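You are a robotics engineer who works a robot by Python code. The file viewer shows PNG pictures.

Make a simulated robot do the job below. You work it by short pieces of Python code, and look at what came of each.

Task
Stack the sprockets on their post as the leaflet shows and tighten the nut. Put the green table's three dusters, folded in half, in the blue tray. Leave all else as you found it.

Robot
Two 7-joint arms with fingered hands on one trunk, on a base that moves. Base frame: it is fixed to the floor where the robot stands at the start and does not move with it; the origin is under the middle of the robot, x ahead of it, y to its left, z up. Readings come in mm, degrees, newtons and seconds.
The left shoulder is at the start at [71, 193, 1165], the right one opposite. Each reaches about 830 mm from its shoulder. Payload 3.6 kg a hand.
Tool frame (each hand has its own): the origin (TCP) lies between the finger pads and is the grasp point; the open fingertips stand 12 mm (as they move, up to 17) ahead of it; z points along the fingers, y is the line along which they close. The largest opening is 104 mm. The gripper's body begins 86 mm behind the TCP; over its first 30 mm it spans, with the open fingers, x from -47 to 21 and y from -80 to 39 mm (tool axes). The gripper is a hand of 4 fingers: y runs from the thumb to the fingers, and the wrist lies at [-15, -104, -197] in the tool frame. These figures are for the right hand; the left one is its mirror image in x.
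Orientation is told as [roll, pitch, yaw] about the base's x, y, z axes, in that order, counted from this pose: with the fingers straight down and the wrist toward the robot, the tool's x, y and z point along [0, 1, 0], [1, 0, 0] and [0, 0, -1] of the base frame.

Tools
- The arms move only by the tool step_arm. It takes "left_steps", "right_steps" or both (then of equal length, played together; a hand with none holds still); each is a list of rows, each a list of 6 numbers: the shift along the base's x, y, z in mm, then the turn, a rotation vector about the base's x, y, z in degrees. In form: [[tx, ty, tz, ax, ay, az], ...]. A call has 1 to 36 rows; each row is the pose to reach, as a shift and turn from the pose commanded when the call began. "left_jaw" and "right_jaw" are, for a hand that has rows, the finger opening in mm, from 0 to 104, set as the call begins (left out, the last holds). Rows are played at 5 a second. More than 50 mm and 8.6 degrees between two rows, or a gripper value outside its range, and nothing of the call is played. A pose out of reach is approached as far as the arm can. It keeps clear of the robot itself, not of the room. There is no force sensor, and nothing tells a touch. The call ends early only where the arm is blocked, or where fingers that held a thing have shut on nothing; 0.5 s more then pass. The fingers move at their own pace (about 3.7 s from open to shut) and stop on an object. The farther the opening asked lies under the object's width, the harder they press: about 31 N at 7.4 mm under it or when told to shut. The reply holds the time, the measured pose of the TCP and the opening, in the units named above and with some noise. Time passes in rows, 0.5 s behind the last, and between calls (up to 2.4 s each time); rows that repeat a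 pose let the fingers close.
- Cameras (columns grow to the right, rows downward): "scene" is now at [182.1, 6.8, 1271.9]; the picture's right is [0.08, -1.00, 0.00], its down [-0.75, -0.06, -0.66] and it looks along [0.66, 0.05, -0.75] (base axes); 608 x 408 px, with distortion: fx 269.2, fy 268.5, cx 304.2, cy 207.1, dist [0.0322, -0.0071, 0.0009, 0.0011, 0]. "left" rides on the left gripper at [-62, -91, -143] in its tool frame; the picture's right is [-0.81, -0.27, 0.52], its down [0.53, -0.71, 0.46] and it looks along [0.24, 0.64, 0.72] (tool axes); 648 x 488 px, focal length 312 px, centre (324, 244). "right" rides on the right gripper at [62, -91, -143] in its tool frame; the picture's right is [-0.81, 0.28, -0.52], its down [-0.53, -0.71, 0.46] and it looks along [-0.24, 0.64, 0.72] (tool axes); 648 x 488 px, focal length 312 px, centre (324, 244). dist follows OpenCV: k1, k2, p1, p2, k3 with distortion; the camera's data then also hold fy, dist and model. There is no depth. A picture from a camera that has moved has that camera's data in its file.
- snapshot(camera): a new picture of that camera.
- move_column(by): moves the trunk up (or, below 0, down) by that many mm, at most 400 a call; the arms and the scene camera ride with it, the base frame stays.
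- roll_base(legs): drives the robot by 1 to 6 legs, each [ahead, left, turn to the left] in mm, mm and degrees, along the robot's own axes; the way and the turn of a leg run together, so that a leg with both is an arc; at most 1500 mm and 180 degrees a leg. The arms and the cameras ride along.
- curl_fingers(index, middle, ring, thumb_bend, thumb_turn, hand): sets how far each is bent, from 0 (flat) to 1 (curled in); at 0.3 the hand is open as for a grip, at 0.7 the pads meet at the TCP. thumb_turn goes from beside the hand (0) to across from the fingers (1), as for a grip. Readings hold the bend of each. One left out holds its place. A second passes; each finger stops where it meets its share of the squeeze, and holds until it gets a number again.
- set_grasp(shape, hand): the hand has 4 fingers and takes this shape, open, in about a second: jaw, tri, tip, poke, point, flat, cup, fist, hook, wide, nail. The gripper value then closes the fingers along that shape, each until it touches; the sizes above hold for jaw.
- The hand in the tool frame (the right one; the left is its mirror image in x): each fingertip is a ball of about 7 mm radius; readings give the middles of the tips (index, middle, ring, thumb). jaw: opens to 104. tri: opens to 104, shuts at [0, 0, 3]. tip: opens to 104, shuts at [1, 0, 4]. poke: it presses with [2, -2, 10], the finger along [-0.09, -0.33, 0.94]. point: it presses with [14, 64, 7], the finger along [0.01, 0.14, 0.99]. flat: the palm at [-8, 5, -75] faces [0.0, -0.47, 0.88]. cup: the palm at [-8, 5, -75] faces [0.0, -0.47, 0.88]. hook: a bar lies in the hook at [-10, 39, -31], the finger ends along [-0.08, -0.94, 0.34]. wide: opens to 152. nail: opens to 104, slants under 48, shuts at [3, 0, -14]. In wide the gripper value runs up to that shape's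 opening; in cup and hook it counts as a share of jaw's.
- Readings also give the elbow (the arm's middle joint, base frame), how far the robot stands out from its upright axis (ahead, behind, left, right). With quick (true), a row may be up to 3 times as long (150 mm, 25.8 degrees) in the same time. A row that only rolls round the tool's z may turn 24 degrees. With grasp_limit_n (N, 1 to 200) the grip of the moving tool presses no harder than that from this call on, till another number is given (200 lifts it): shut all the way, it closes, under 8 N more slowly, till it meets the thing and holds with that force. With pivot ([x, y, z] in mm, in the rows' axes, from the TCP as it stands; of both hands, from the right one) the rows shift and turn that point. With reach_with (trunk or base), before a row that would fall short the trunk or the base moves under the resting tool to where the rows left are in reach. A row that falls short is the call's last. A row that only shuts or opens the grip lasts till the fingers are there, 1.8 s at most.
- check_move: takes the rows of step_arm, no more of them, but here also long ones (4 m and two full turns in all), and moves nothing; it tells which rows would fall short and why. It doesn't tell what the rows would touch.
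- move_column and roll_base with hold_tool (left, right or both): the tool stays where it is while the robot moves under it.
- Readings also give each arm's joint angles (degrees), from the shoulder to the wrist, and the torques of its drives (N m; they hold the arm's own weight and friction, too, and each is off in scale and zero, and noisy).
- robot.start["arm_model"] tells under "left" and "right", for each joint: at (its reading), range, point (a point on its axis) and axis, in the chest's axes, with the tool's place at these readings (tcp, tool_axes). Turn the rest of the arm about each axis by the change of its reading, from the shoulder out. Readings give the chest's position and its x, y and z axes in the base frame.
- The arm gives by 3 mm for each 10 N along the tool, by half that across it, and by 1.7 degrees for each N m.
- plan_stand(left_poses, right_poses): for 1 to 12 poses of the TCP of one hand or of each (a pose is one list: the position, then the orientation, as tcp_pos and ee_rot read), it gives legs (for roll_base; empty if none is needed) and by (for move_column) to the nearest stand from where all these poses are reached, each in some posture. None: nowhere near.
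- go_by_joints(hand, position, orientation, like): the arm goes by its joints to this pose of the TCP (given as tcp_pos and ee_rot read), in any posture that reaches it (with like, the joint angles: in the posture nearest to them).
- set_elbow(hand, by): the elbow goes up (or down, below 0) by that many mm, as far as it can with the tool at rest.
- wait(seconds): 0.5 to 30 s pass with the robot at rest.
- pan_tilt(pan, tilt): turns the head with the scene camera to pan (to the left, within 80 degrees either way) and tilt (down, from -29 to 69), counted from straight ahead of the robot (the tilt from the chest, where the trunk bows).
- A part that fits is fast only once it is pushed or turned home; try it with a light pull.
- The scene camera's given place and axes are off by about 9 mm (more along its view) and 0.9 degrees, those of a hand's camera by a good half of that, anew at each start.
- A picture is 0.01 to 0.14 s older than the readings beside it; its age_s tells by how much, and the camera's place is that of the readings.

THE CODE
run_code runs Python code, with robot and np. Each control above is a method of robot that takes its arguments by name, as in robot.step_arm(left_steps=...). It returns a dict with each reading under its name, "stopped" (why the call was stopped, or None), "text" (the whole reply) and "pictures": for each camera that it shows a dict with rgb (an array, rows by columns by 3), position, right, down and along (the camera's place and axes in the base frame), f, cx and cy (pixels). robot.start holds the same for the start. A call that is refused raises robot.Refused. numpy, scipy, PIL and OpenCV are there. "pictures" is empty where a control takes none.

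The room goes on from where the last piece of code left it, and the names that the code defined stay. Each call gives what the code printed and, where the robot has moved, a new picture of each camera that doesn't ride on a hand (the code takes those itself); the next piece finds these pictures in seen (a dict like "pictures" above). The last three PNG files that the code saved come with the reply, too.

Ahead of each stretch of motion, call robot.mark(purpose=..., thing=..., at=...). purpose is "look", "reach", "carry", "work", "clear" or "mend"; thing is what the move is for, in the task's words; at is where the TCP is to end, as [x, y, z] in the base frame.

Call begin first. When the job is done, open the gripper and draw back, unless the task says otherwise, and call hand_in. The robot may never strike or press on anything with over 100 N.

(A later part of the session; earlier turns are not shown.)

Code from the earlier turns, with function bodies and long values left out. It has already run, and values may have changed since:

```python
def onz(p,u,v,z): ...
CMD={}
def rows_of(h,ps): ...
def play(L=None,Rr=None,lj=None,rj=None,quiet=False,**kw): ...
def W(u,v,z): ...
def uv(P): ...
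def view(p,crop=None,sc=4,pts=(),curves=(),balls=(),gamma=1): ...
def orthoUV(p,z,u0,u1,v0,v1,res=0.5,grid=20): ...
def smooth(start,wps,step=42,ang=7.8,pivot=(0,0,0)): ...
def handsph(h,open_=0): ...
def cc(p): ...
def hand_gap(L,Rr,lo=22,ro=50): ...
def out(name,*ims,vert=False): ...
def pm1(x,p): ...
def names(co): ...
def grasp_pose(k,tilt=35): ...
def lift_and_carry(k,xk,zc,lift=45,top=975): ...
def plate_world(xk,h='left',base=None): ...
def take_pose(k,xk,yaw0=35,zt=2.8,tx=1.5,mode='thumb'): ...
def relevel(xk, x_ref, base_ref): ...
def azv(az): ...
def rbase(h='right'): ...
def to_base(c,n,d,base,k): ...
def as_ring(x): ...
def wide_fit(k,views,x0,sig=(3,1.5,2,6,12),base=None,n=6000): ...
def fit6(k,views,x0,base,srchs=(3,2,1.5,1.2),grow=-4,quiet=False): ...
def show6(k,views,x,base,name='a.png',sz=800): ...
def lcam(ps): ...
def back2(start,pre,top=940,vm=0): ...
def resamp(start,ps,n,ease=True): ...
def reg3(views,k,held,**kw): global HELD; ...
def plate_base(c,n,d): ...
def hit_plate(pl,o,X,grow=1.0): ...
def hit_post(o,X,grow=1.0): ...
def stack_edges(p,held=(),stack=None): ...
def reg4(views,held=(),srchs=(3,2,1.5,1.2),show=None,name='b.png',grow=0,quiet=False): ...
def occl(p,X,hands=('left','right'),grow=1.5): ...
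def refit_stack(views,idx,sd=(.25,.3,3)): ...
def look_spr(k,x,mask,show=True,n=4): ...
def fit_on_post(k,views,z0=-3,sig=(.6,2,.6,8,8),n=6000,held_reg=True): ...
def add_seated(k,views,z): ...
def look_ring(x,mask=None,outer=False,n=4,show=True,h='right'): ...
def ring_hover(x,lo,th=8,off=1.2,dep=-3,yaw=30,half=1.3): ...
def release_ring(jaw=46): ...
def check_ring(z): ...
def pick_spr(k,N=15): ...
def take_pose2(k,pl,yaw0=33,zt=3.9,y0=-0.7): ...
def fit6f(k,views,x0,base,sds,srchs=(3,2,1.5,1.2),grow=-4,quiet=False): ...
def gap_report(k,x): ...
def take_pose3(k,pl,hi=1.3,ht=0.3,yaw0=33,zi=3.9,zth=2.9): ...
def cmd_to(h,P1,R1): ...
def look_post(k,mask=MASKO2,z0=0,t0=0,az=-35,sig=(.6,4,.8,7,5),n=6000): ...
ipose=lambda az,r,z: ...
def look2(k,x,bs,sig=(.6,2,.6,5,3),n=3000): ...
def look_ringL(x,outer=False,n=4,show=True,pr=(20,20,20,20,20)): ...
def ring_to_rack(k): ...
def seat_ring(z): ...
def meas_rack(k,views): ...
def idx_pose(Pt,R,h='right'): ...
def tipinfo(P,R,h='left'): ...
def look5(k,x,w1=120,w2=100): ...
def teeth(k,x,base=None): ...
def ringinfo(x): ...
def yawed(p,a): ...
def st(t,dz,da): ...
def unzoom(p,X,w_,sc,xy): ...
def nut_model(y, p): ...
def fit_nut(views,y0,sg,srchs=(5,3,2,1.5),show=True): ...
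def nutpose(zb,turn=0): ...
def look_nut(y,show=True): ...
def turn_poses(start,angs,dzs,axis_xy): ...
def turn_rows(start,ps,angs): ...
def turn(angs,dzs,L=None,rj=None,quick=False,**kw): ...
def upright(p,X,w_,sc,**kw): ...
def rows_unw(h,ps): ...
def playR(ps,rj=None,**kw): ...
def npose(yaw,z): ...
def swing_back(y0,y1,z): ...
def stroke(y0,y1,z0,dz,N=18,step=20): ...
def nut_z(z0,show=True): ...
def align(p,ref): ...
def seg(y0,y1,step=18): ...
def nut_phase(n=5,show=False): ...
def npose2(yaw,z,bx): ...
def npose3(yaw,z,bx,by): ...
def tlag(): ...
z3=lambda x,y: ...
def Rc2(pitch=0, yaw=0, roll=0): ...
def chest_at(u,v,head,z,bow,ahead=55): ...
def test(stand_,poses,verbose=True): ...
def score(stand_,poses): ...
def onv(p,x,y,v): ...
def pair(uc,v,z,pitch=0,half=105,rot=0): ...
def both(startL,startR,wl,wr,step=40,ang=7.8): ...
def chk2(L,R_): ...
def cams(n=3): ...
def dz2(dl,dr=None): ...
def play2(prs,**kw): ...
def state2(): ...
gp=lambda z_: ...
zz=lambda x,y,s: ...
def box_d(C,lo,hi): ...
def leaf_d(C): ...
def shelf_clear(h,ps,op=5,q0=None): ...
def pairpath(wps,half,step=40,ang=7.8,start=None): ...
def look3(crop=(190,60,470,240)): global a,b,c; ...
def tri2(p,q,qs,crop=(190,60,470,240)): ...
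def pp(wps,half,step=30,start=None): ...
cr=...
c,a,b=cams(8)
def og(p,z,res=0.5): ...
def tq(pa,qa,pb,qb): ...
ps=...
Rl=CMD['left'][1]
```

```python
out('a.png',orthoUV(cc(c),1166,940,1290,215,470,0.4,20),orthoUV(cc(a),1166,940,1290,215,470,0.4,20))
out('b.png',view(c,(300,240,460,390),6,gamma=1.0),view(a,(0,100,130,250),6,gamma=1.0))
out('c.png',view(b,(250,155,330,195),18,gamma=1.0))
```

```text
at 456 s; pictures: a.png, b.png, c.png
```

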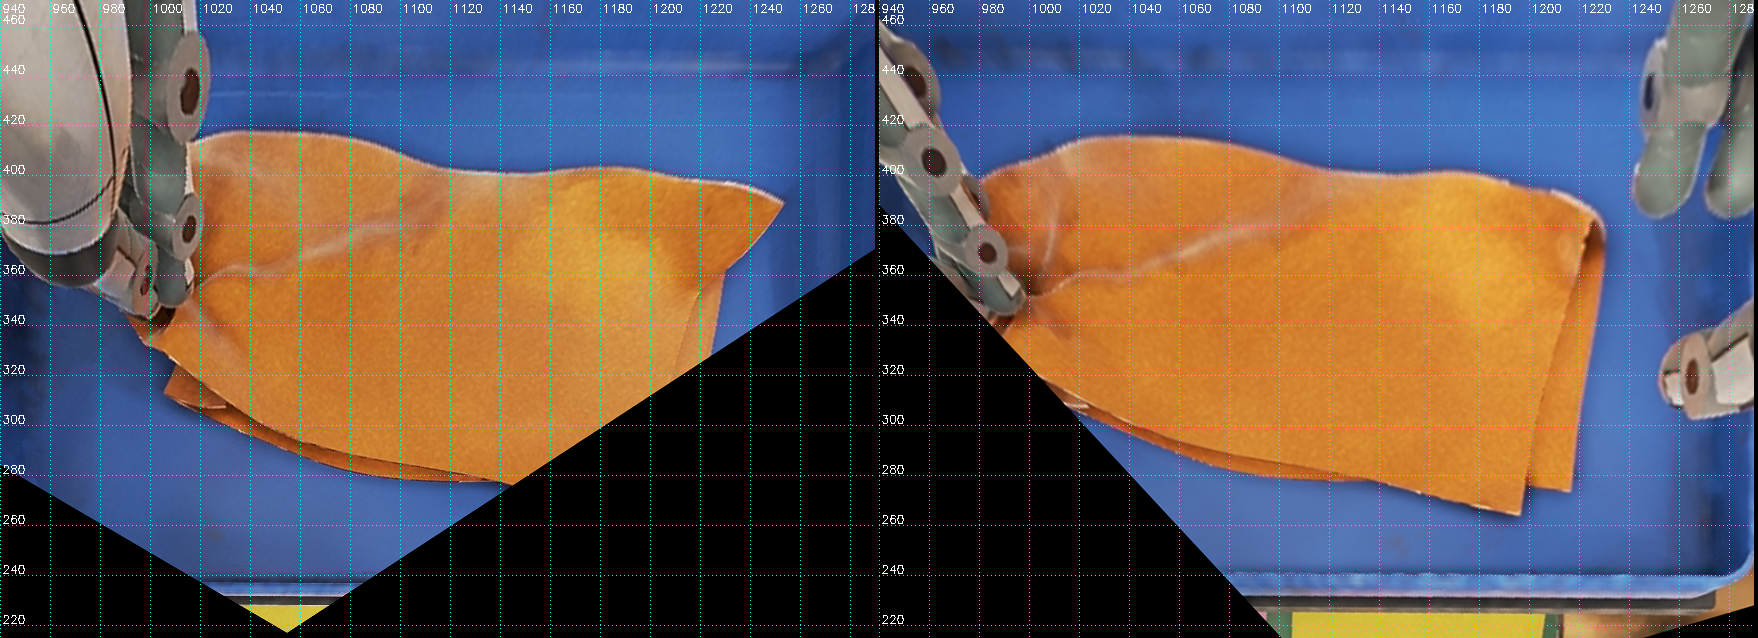

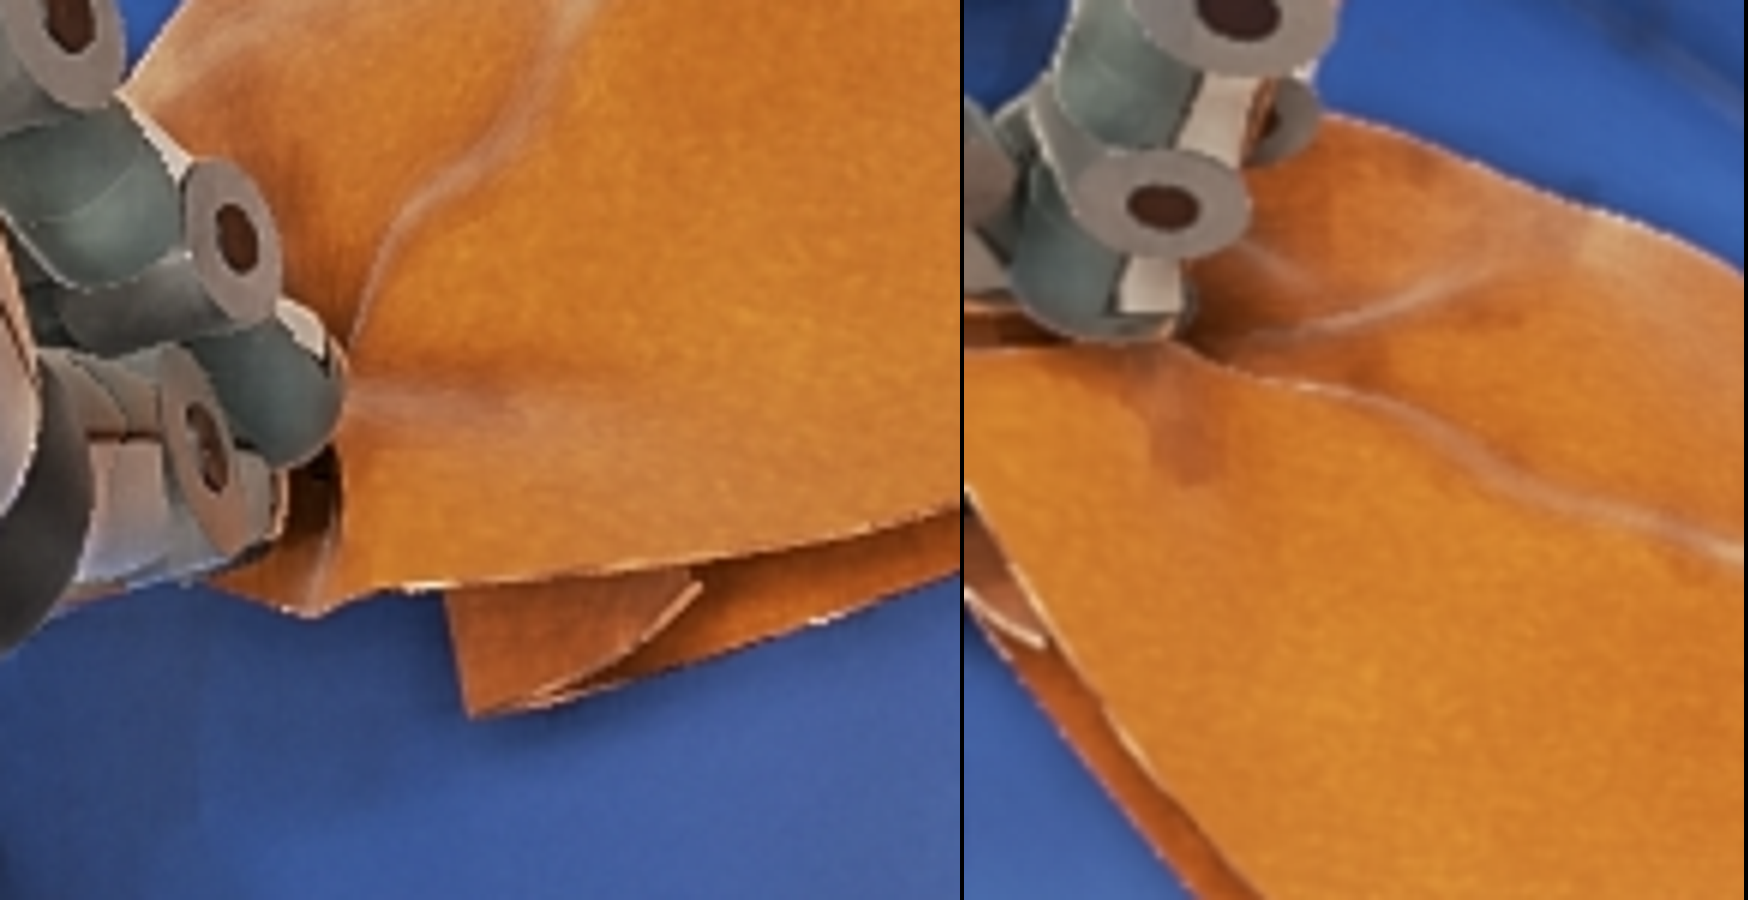

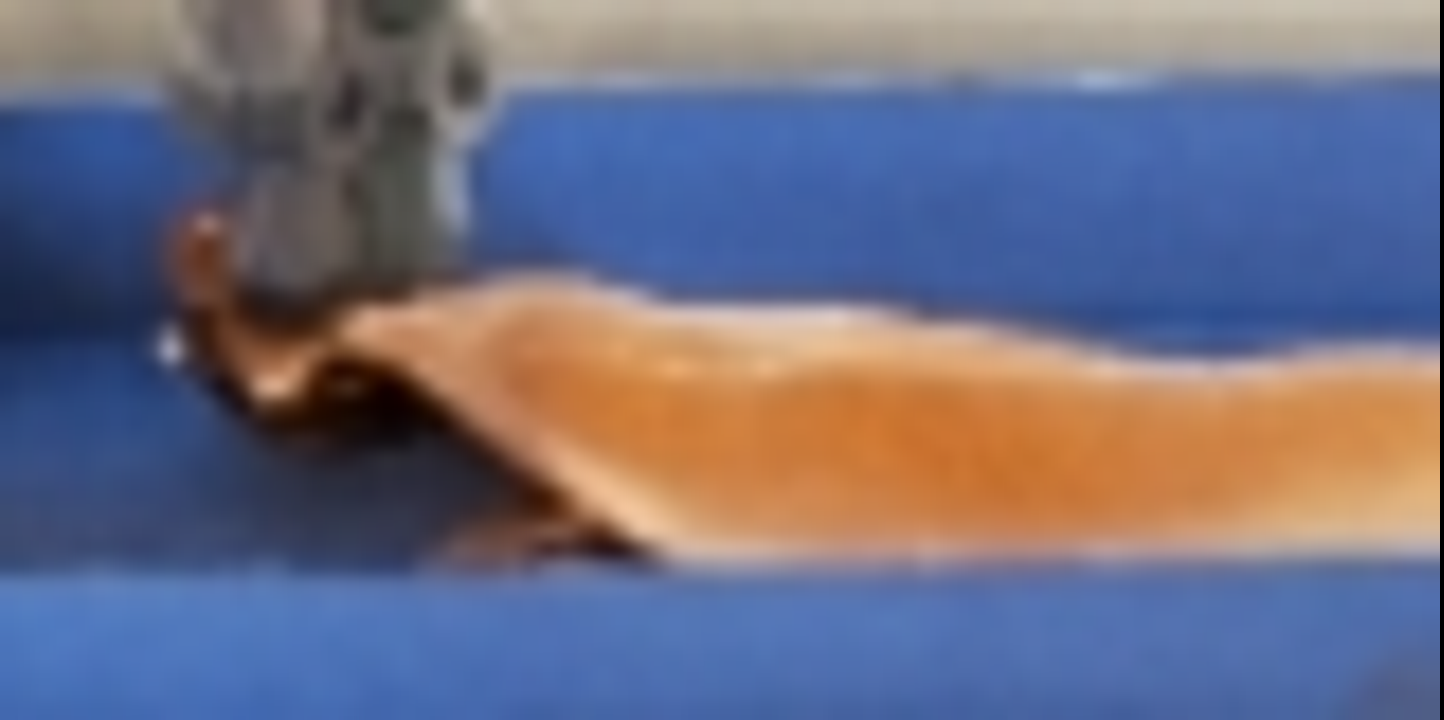

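```python
for v_,yaw,w_ in ((296,0,26),(296,15,26),(296,30,26),(296,45,26),(300,0,26),(300,20,30),(292,30,20),(296,-12,26)):
    ps=smooth(CMD['right'],[(W(1182,v_,1215),Rc2(0,yaw)),(W(1182,v_,1176),Rc2(-.7,yaw))],20,7)
    print(v_,yaw,w_,end=' ');shelf_clear('right',ps,w_);hand_gap([CMD['left']],ps,3,w_)
print(handsph('right',26).round(0))
for nm,q in (('top corner',(1201-911,531)),('lower corner',(1244-911,531))): print(nm,uv(onz(cc(a),*zz(*q,1.4),1167)).round(0))
```

```text
296 0 26 right worst 0.0 margin 19 q [ 139.   24.  -86.   58. -101.   80. -146.] | shelf 5 rim 10 leaflet 205 next shelf 108
hand gap 25
296 15 26 right worst 0.0 margin 4 q [ 137.   25.  -82.   55.  -95.   77. -164.] | shelf 5 rim 11 leaflet 233 next shelf 114
hand gap 52
296 30 26 right worst 35.2 margin 1 q [ 130.   31.  -70.   60.  -99.   79. -171.] | shelf 5 rim 14 leaflet 239 next shelf 102
hand gap 74
296 45 26 right worst 77.1 margin 1 q [ 128.   40.  -71.   68.  -96.   75. -171.] | shelf 5 rim 19 leaflet 234 next shelf 89
hand gap 85
300 0 26 right worst 0.0 margin 19 q [ 139.   24.  -86.   56. -101.   80. -147.] | shelf 5 rim 14 leaflet 203 next shelf 108
hand gap 25
300 20 30 right worst 5.3 margin 1 q [ 138.   25.  -84.   52.  -90.   75. -171.] | shelf 5 rim 14 leaflet 241 next shelf 110
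hand gap 60
292 30 20 right worst 33.4 margin 1 q [ 129.   31.  -68.   62. -100.   80. -171.] | shelf 5 rim 13 leaflet 239 next shelf 103
hand gap 75
296 -12 26 right worst 0.0 margin 22 q [ 140.   22.  -89.   57. -104.   84. -133.] | shelf 5 rim 11 leaflet 183 next shelf 102
hand gap 7
[[   6.   20.    3.    8.]
 [   8.   27.  -14.   10.]
 [   8.   35.  -38.   11.]
 [  10.   30.  -60.   12.]
 [  10.   22.  -85.   14.]
 [ -11.   20.    3.    8.]
 [ -12.   27.  -14.   10.]
 [ -12.   35.  -38.   11.]
 [ -12.   30.  -60.   12.]
 [ -12.   22.  -85.   14.]
 [ -27.   20.    3.    8.]
 [ -31.   27.  -14.   10.]
 [ -31.   35.  -38.   11.]
 [ -35.   30.  -60.   12.]
 [ -35.   22.  -85.   14.]
 [  -0.  -21.    3.    8.]
 [  -0.  -31.  -15.   12.]
 [  -0.  -41.  -40.   14.]
 [  -0.  -50.  -68.   19.]
 [  -0.  -55. -100.   20.]
 [ -12.  -10. -112.   34.]
 [ -12.  -50. -148.   38.]
 [ -15. -104. -197.   55.]
 [  62.  -91. -143.   28.]]
top corner [1196.  264. 1167.]
lower corner [1217.  273. 1167.]
at 456 s; pictures: none, as the robot has not moved
```

```python
robot.mark(purpose="mend",thing="orange duster's other top corner",at=W(1182,296,1179).tolist())
Rr_=Rc2(-.7,6)
ps=smooth(CMD['right'],[(W(1186,296,1220),Rc2(1,5)),(W(1182,296,1192),Rr_),(W(1182,296,1179.5),Rr_)],16,7)
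hand_gap([CMD['left']],ps,3,28)
play(Rr=ps,rj=28,quiet=True);state2();look3(cr)
```

```text
hand gap 35
left lag [ 0.   1.3 -0.7] z 1207.3 w 0.0 [[-8.0, -3.9, 2.3], [7.7, 4.3, 3.8], [2.9, -7.0, 2.5]]
right lag [-0.2  1.4 -1.4] z 1178.1 w 28.1 [[8.8, 21.0, 3.6], [-8.7, 20.9, 3.7], [-0.5, -22.2, 2.8]]
at 458 s; pictures: scene, a.png, b.png
```

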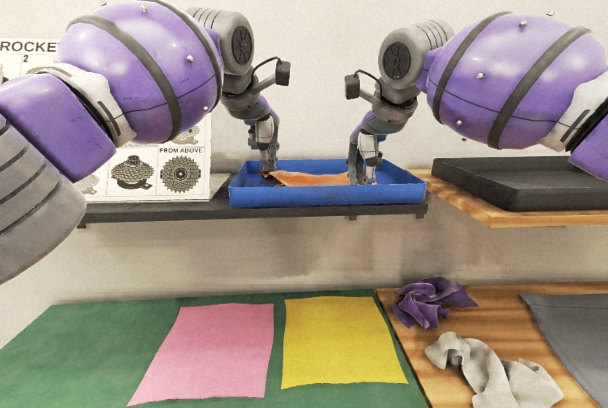

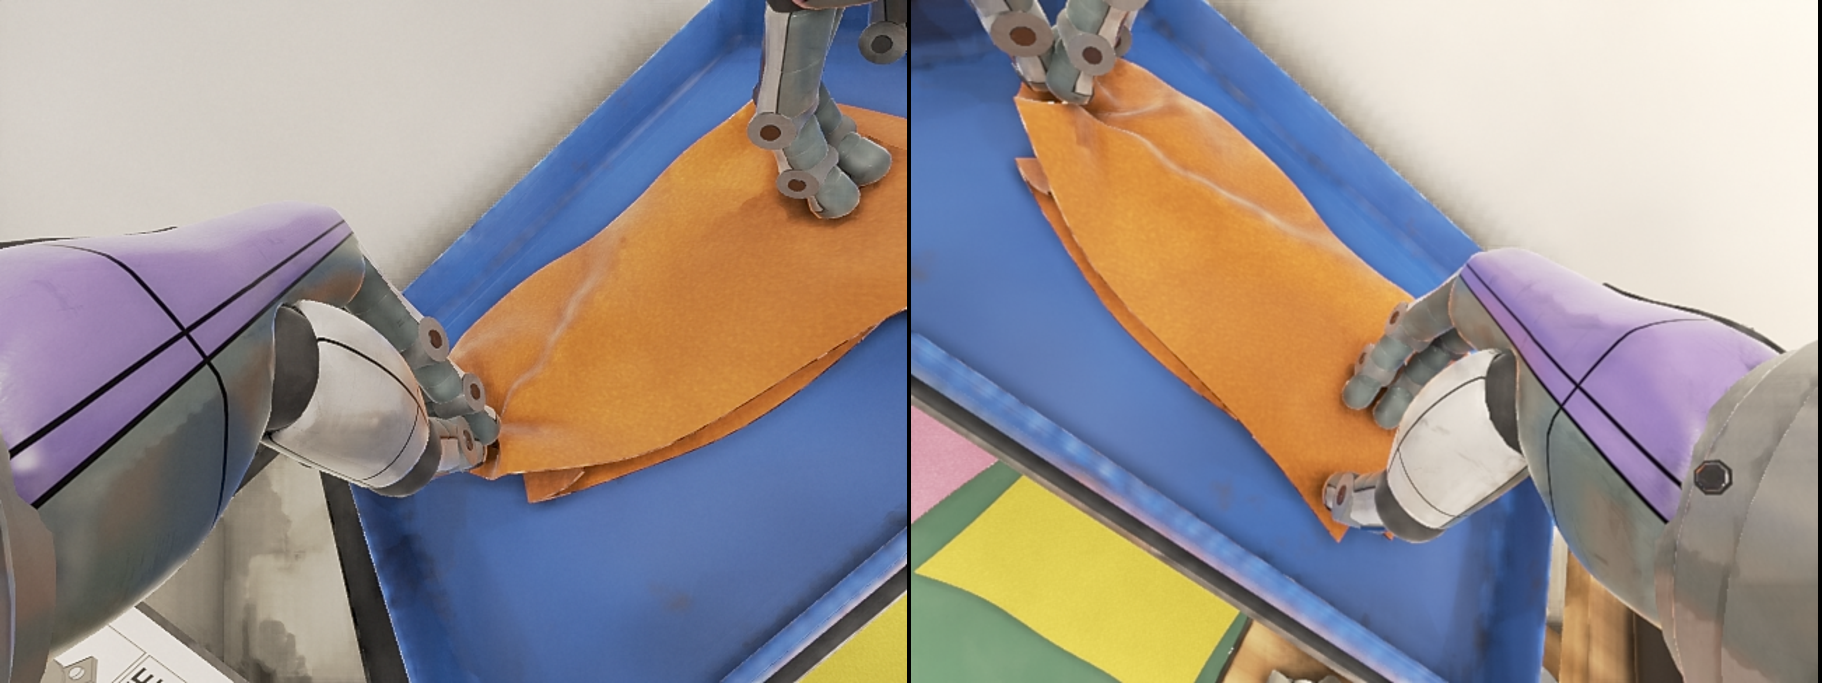

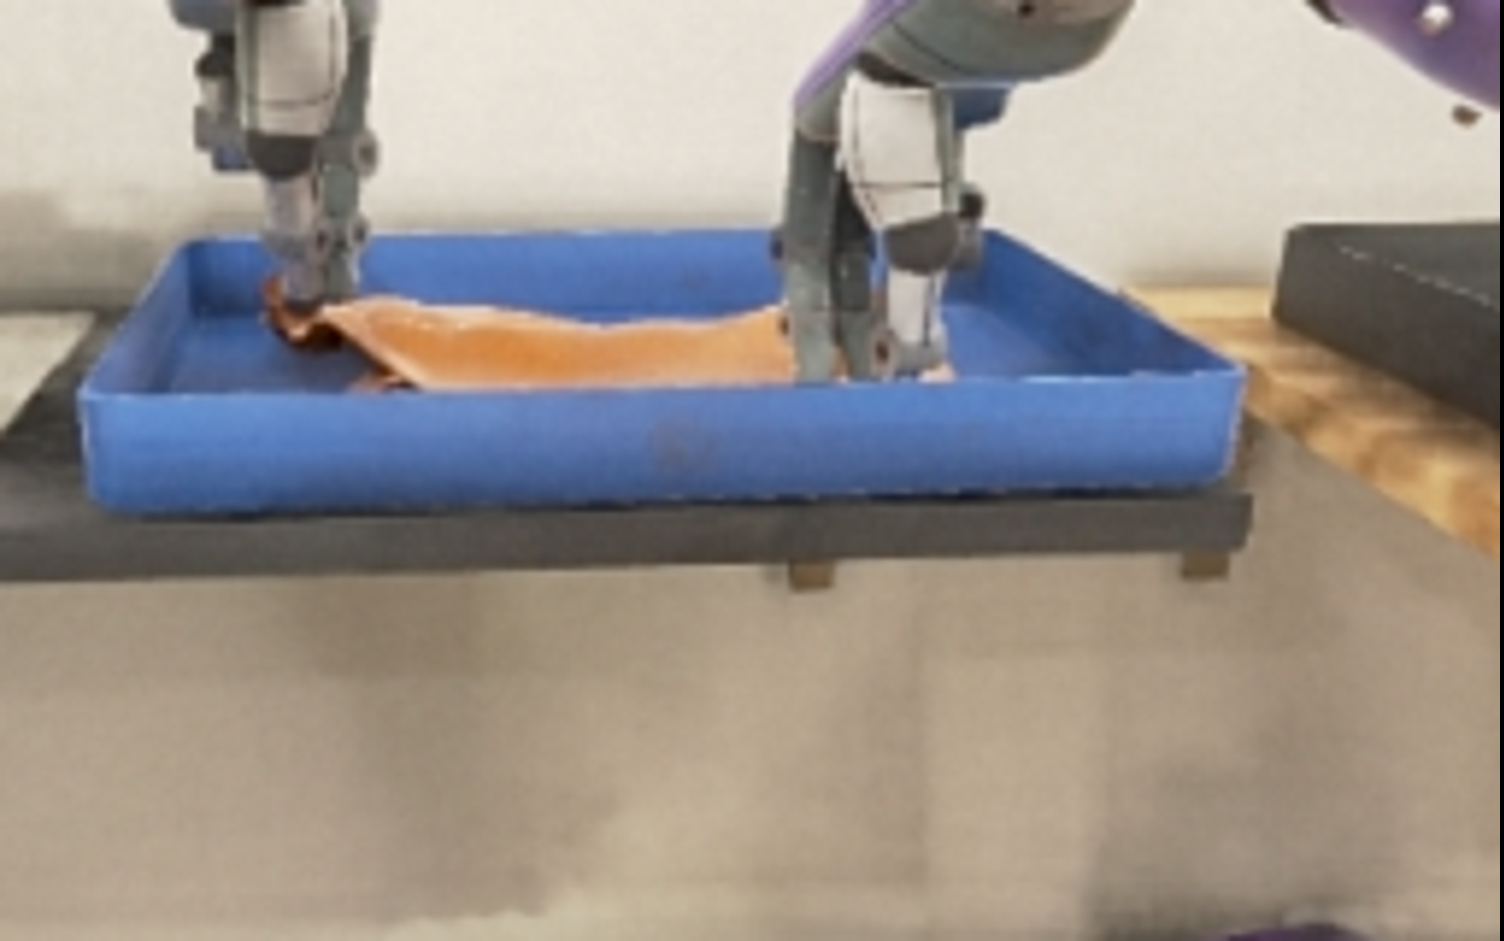

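```python
play(Rr=[(W(1182,296,1175.5),Rr_)]*2,quiet=True);state2()
try: play(Rr=[CMD['right']]*6,rj=0,quiet=True,grasp_limit_n=20)
except RuntimeError as e: print(e)
state2()
try: play(Rr=[(W(1183,298,1185),Rr_),(W(1187,303,1197),Rc2(3,6)),(W(1192,310,1208),Rc2(6,6))],quiet=True)
except RuntimeError as e: print(e)
state2();look3(cr)
```

```text
left lag [ 0.1  0.9 -0.5] z 1207.5 w 0.0 [[-8.0, -3.9, 2.3], [7.7, 4.3, 3.8], [2.9, -7.0, 2.5]]
right lag [-0.1  1.1  1.8] z 1177.3 w 28.5 [[8.8, 21.0, 3.6], [-8.7, 20.9, 3.7], [-0.5, -22.2, 2.8]]
left lag [ 0.1  0.7 -0.4] z 1207.6 w 0.0 [[-8.0, -3.9, 2.3], [7.7, 4.3, 3.8], [2.9, -7.0, 2.5]]
right lag [-0.   0.9  2.4] z 1177.9 w 0.0 [[9.0, 1.8, 4.0], [-7.1, 2.7, 3.8], [-1.3, -6.2, 3.5]]
left lag [ 0.1  1.3 -0.6] z 1207.4 w 0.0 [[-8.0, -3.9, 2.3], [7.7, 4.3, 3.8], [2.9, -7.0, 2.5]]
right lag [-0.6  1.4 -1.1] z 1206.9 w 0.0 [[6.0, 2.8, 3.8], [-8.4, 3.0, 3.5], [-2.9, -6.4, 2.7]]
at 463 s; pictures: scene, a.png, b.png
```

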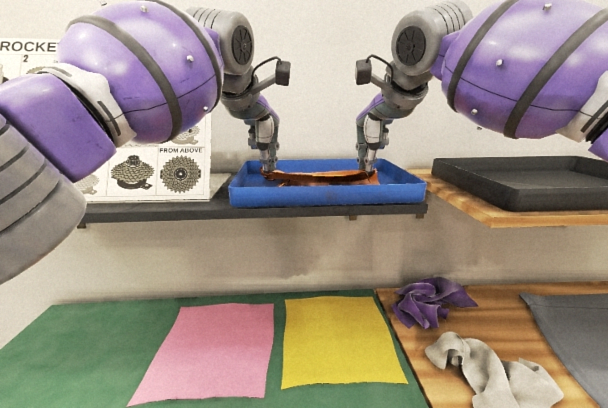

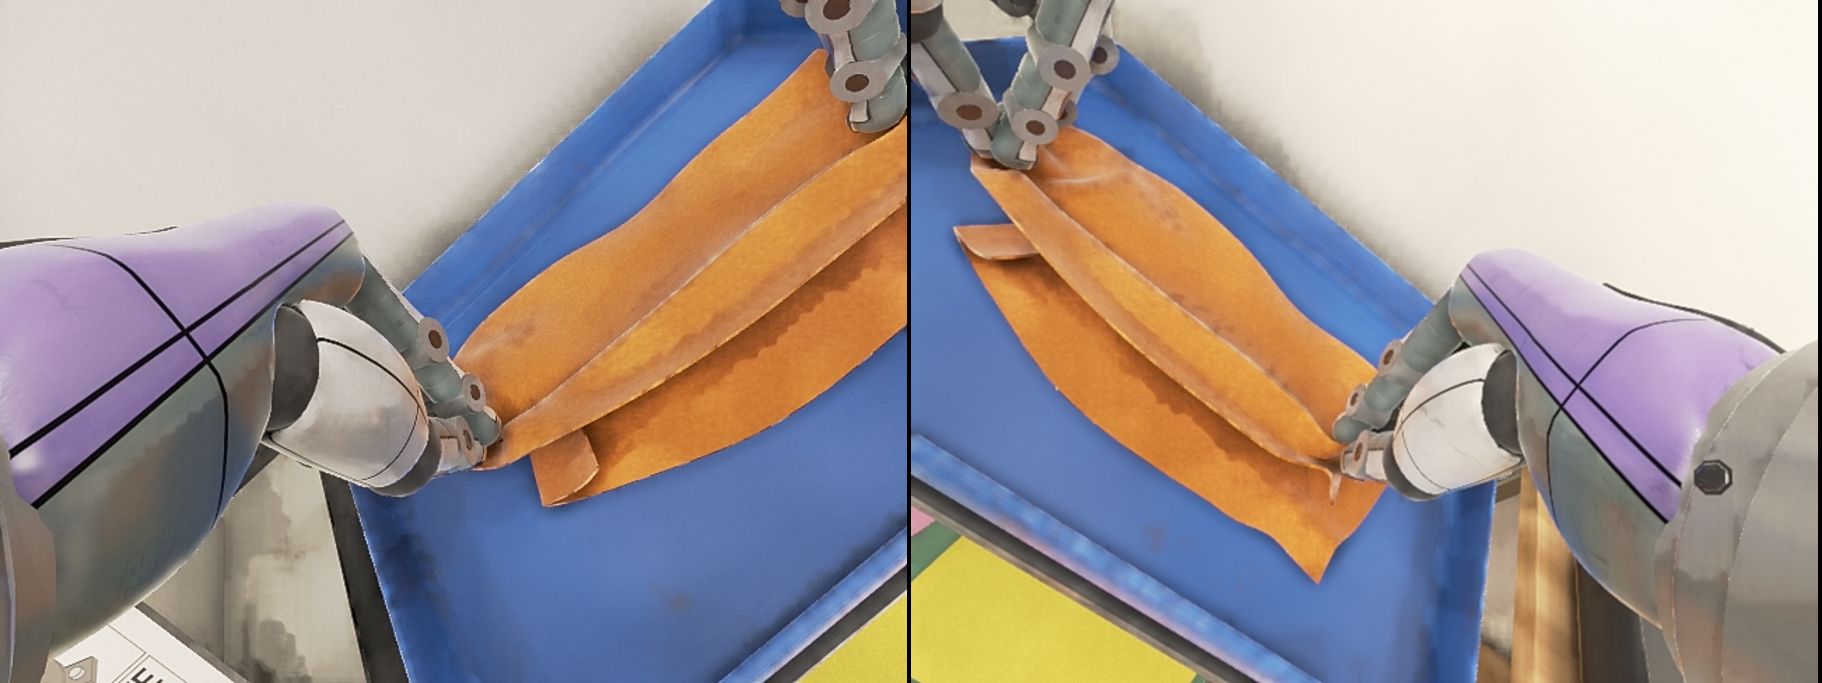

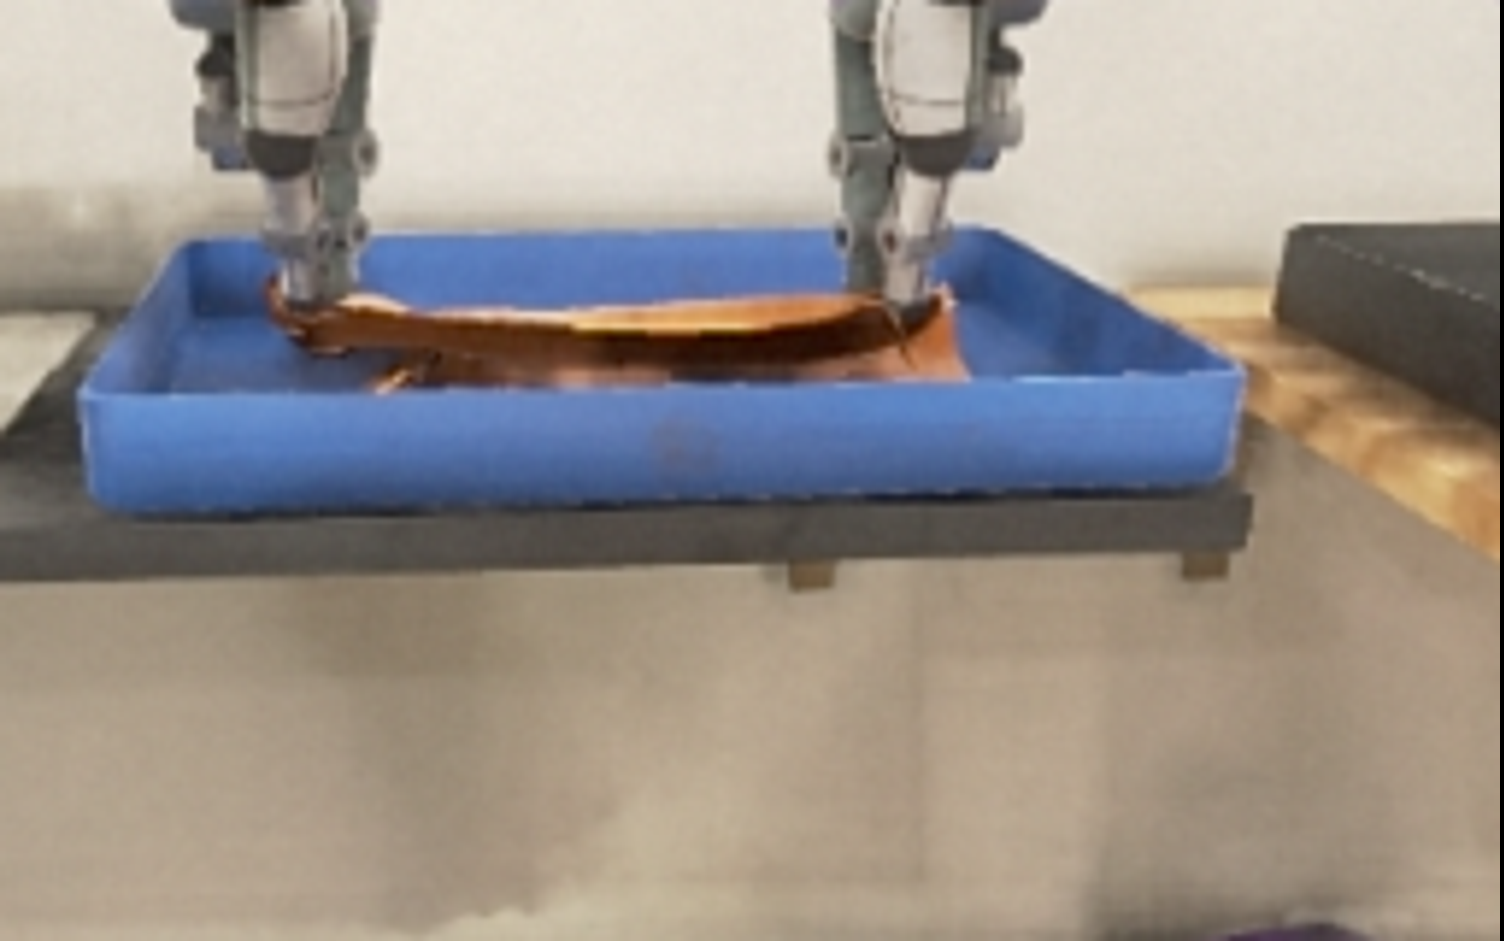

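```python
robot.mark(purpose="mend",thing="orange duster",at=W(1112,285,1372).tolist())
L,R_=pp([(1104,328,1250,12,-10,5),(1110,318,1315,20,-6,3),(1112,285,1372,24,-5,2)],98,25);print(len(L))
shelf_clear('left',L);shelf_clear('right',R_);hand_gap(L,R_,3,3)
if chk2(L,R_):
    play(L=L,Rr=R_,quiet=True,grasp_limit_n=20);state2();cr=(215,60,470,220);look3(cr)
```

```text
8
left worst 0.0 margin 19 q [151.   9. -77.  50.  67. -76.  37.] | shelf 57 rim 49 leaflet 47 next shelf 297
right worst 0.0 margin 16 q [ 153.   29.  -81.   60. -107.   74. -149.] | shelf 54 rim 59 leaflet 233 next shelf 110
hand gap 34
every row is in reach
left lag [-0.6  0.4 -0.2] z 1371.8 w 0.0 [[-8.0, -3.9, 2.3], [7.7, 4.3, 3.8], [2.3, -5.7, 3.7]]
right lag [ 0.1  1.3 -1.7] z 1370.3 w 0.0 [[6.0, 2.8, 3.8], [-7.4, 2.5, 3.7], [-2.2, -6.8, 3.0]]
at 465 s; pictures: scene, a.png, b.png
```

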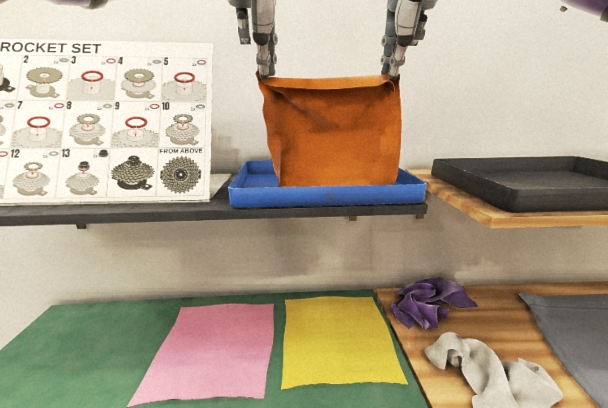

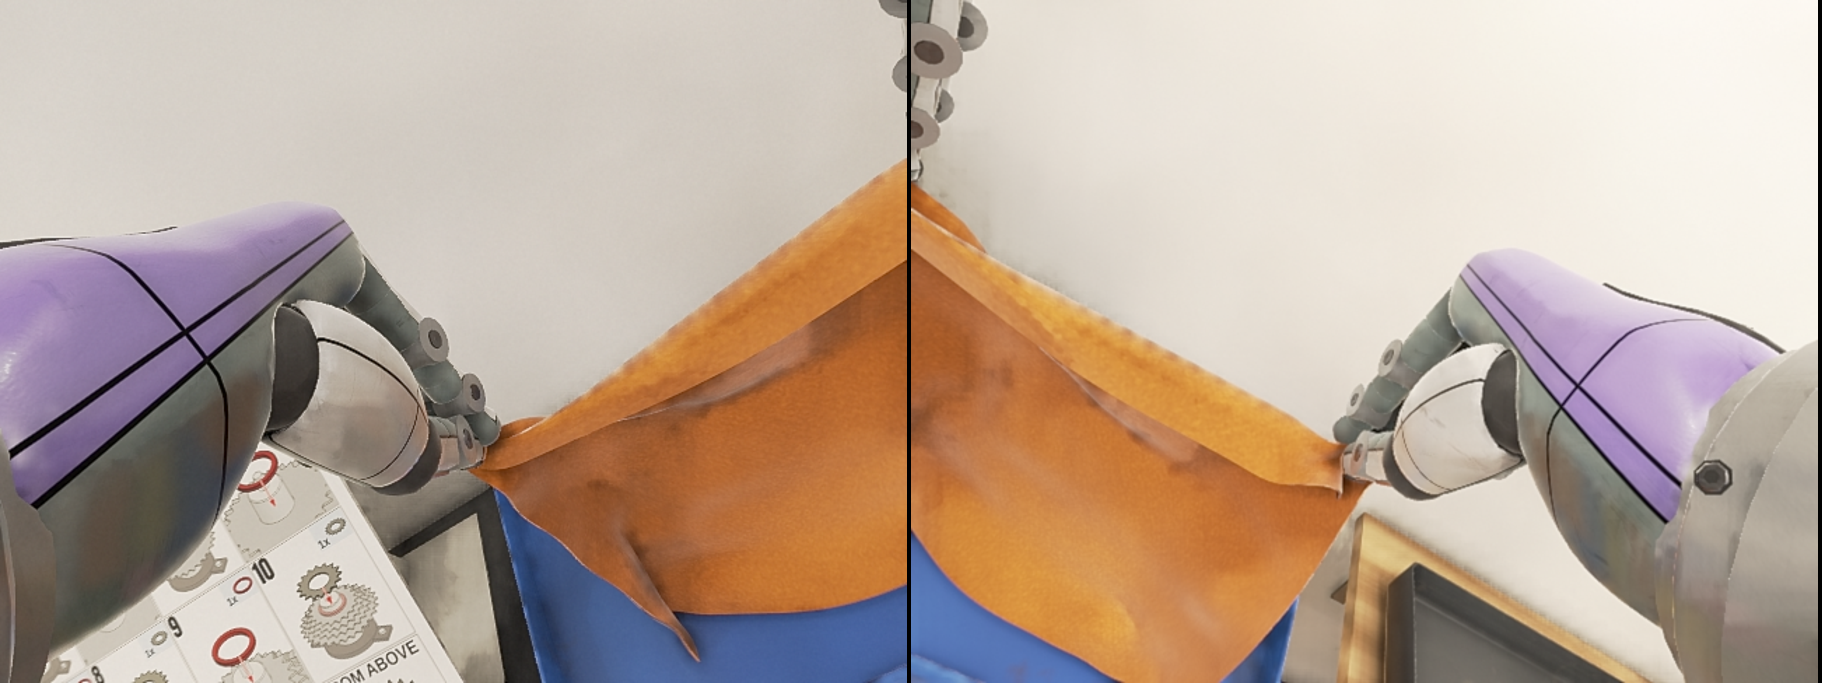

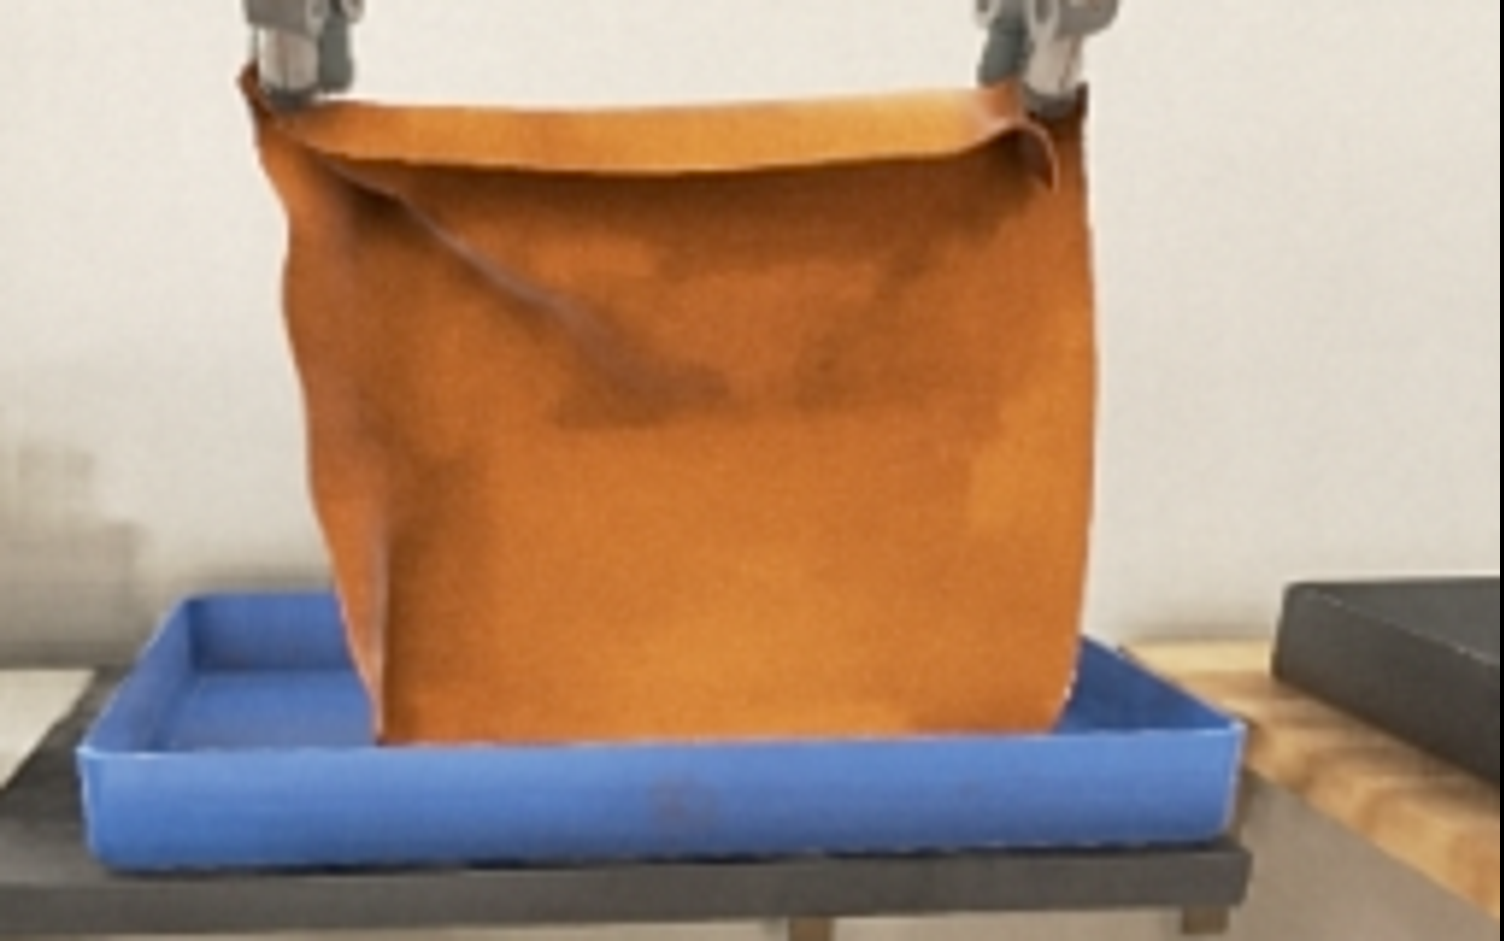

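```python
robot.mark(purpose="mend",thing="orange duster",at=W(1112,270,1405).tolist())
L,R_=pp([(1112,270,1405,24,-5,2)],101,18);print(len(L))
shelf_clear('left',L);shelf_clear('right',R_)
if chk2(L,R_):
    play(L=L,Rr=R_,quiet=True,grasp_limit_n=20);state2();cr=(215,40,470,220);look3(cr)
    out('c.png',view(c,(330,300,600,488),3.3,gamma=.9),view(a,(0,300,270,488),3.3,gamma=.9))
```

```text
3
left worst 0.0 margin 14 q [156.   7. -78.  45.  71. -77.  34.] | shelf 208 rim 176 leaflet 73 next shelf 350
right worst 0.0 margin 14 q [ 156.   27.  -80.   55. -105.   77. -153.] | shelf 208 rim 176 leaflet 286 next shelf 195
every row is in reach
left lag [-0.1  0.2 -0.8] z 1404.2 w 0.0 [[-8.0, -3.9, 2.3], [7.7, 4.3, 3.8], [2.3, -5.7, 3.7]]
right lag [-0.7  1.7 -1.6] z 1403.4 w 0.0 [[6.0, 2.8, 3.8], [-7.4, 2.5, 3.7], [-1.3, -7.0, 2.6]]
at 467 s; pictures: scene, a.png, b.png, c.png
```

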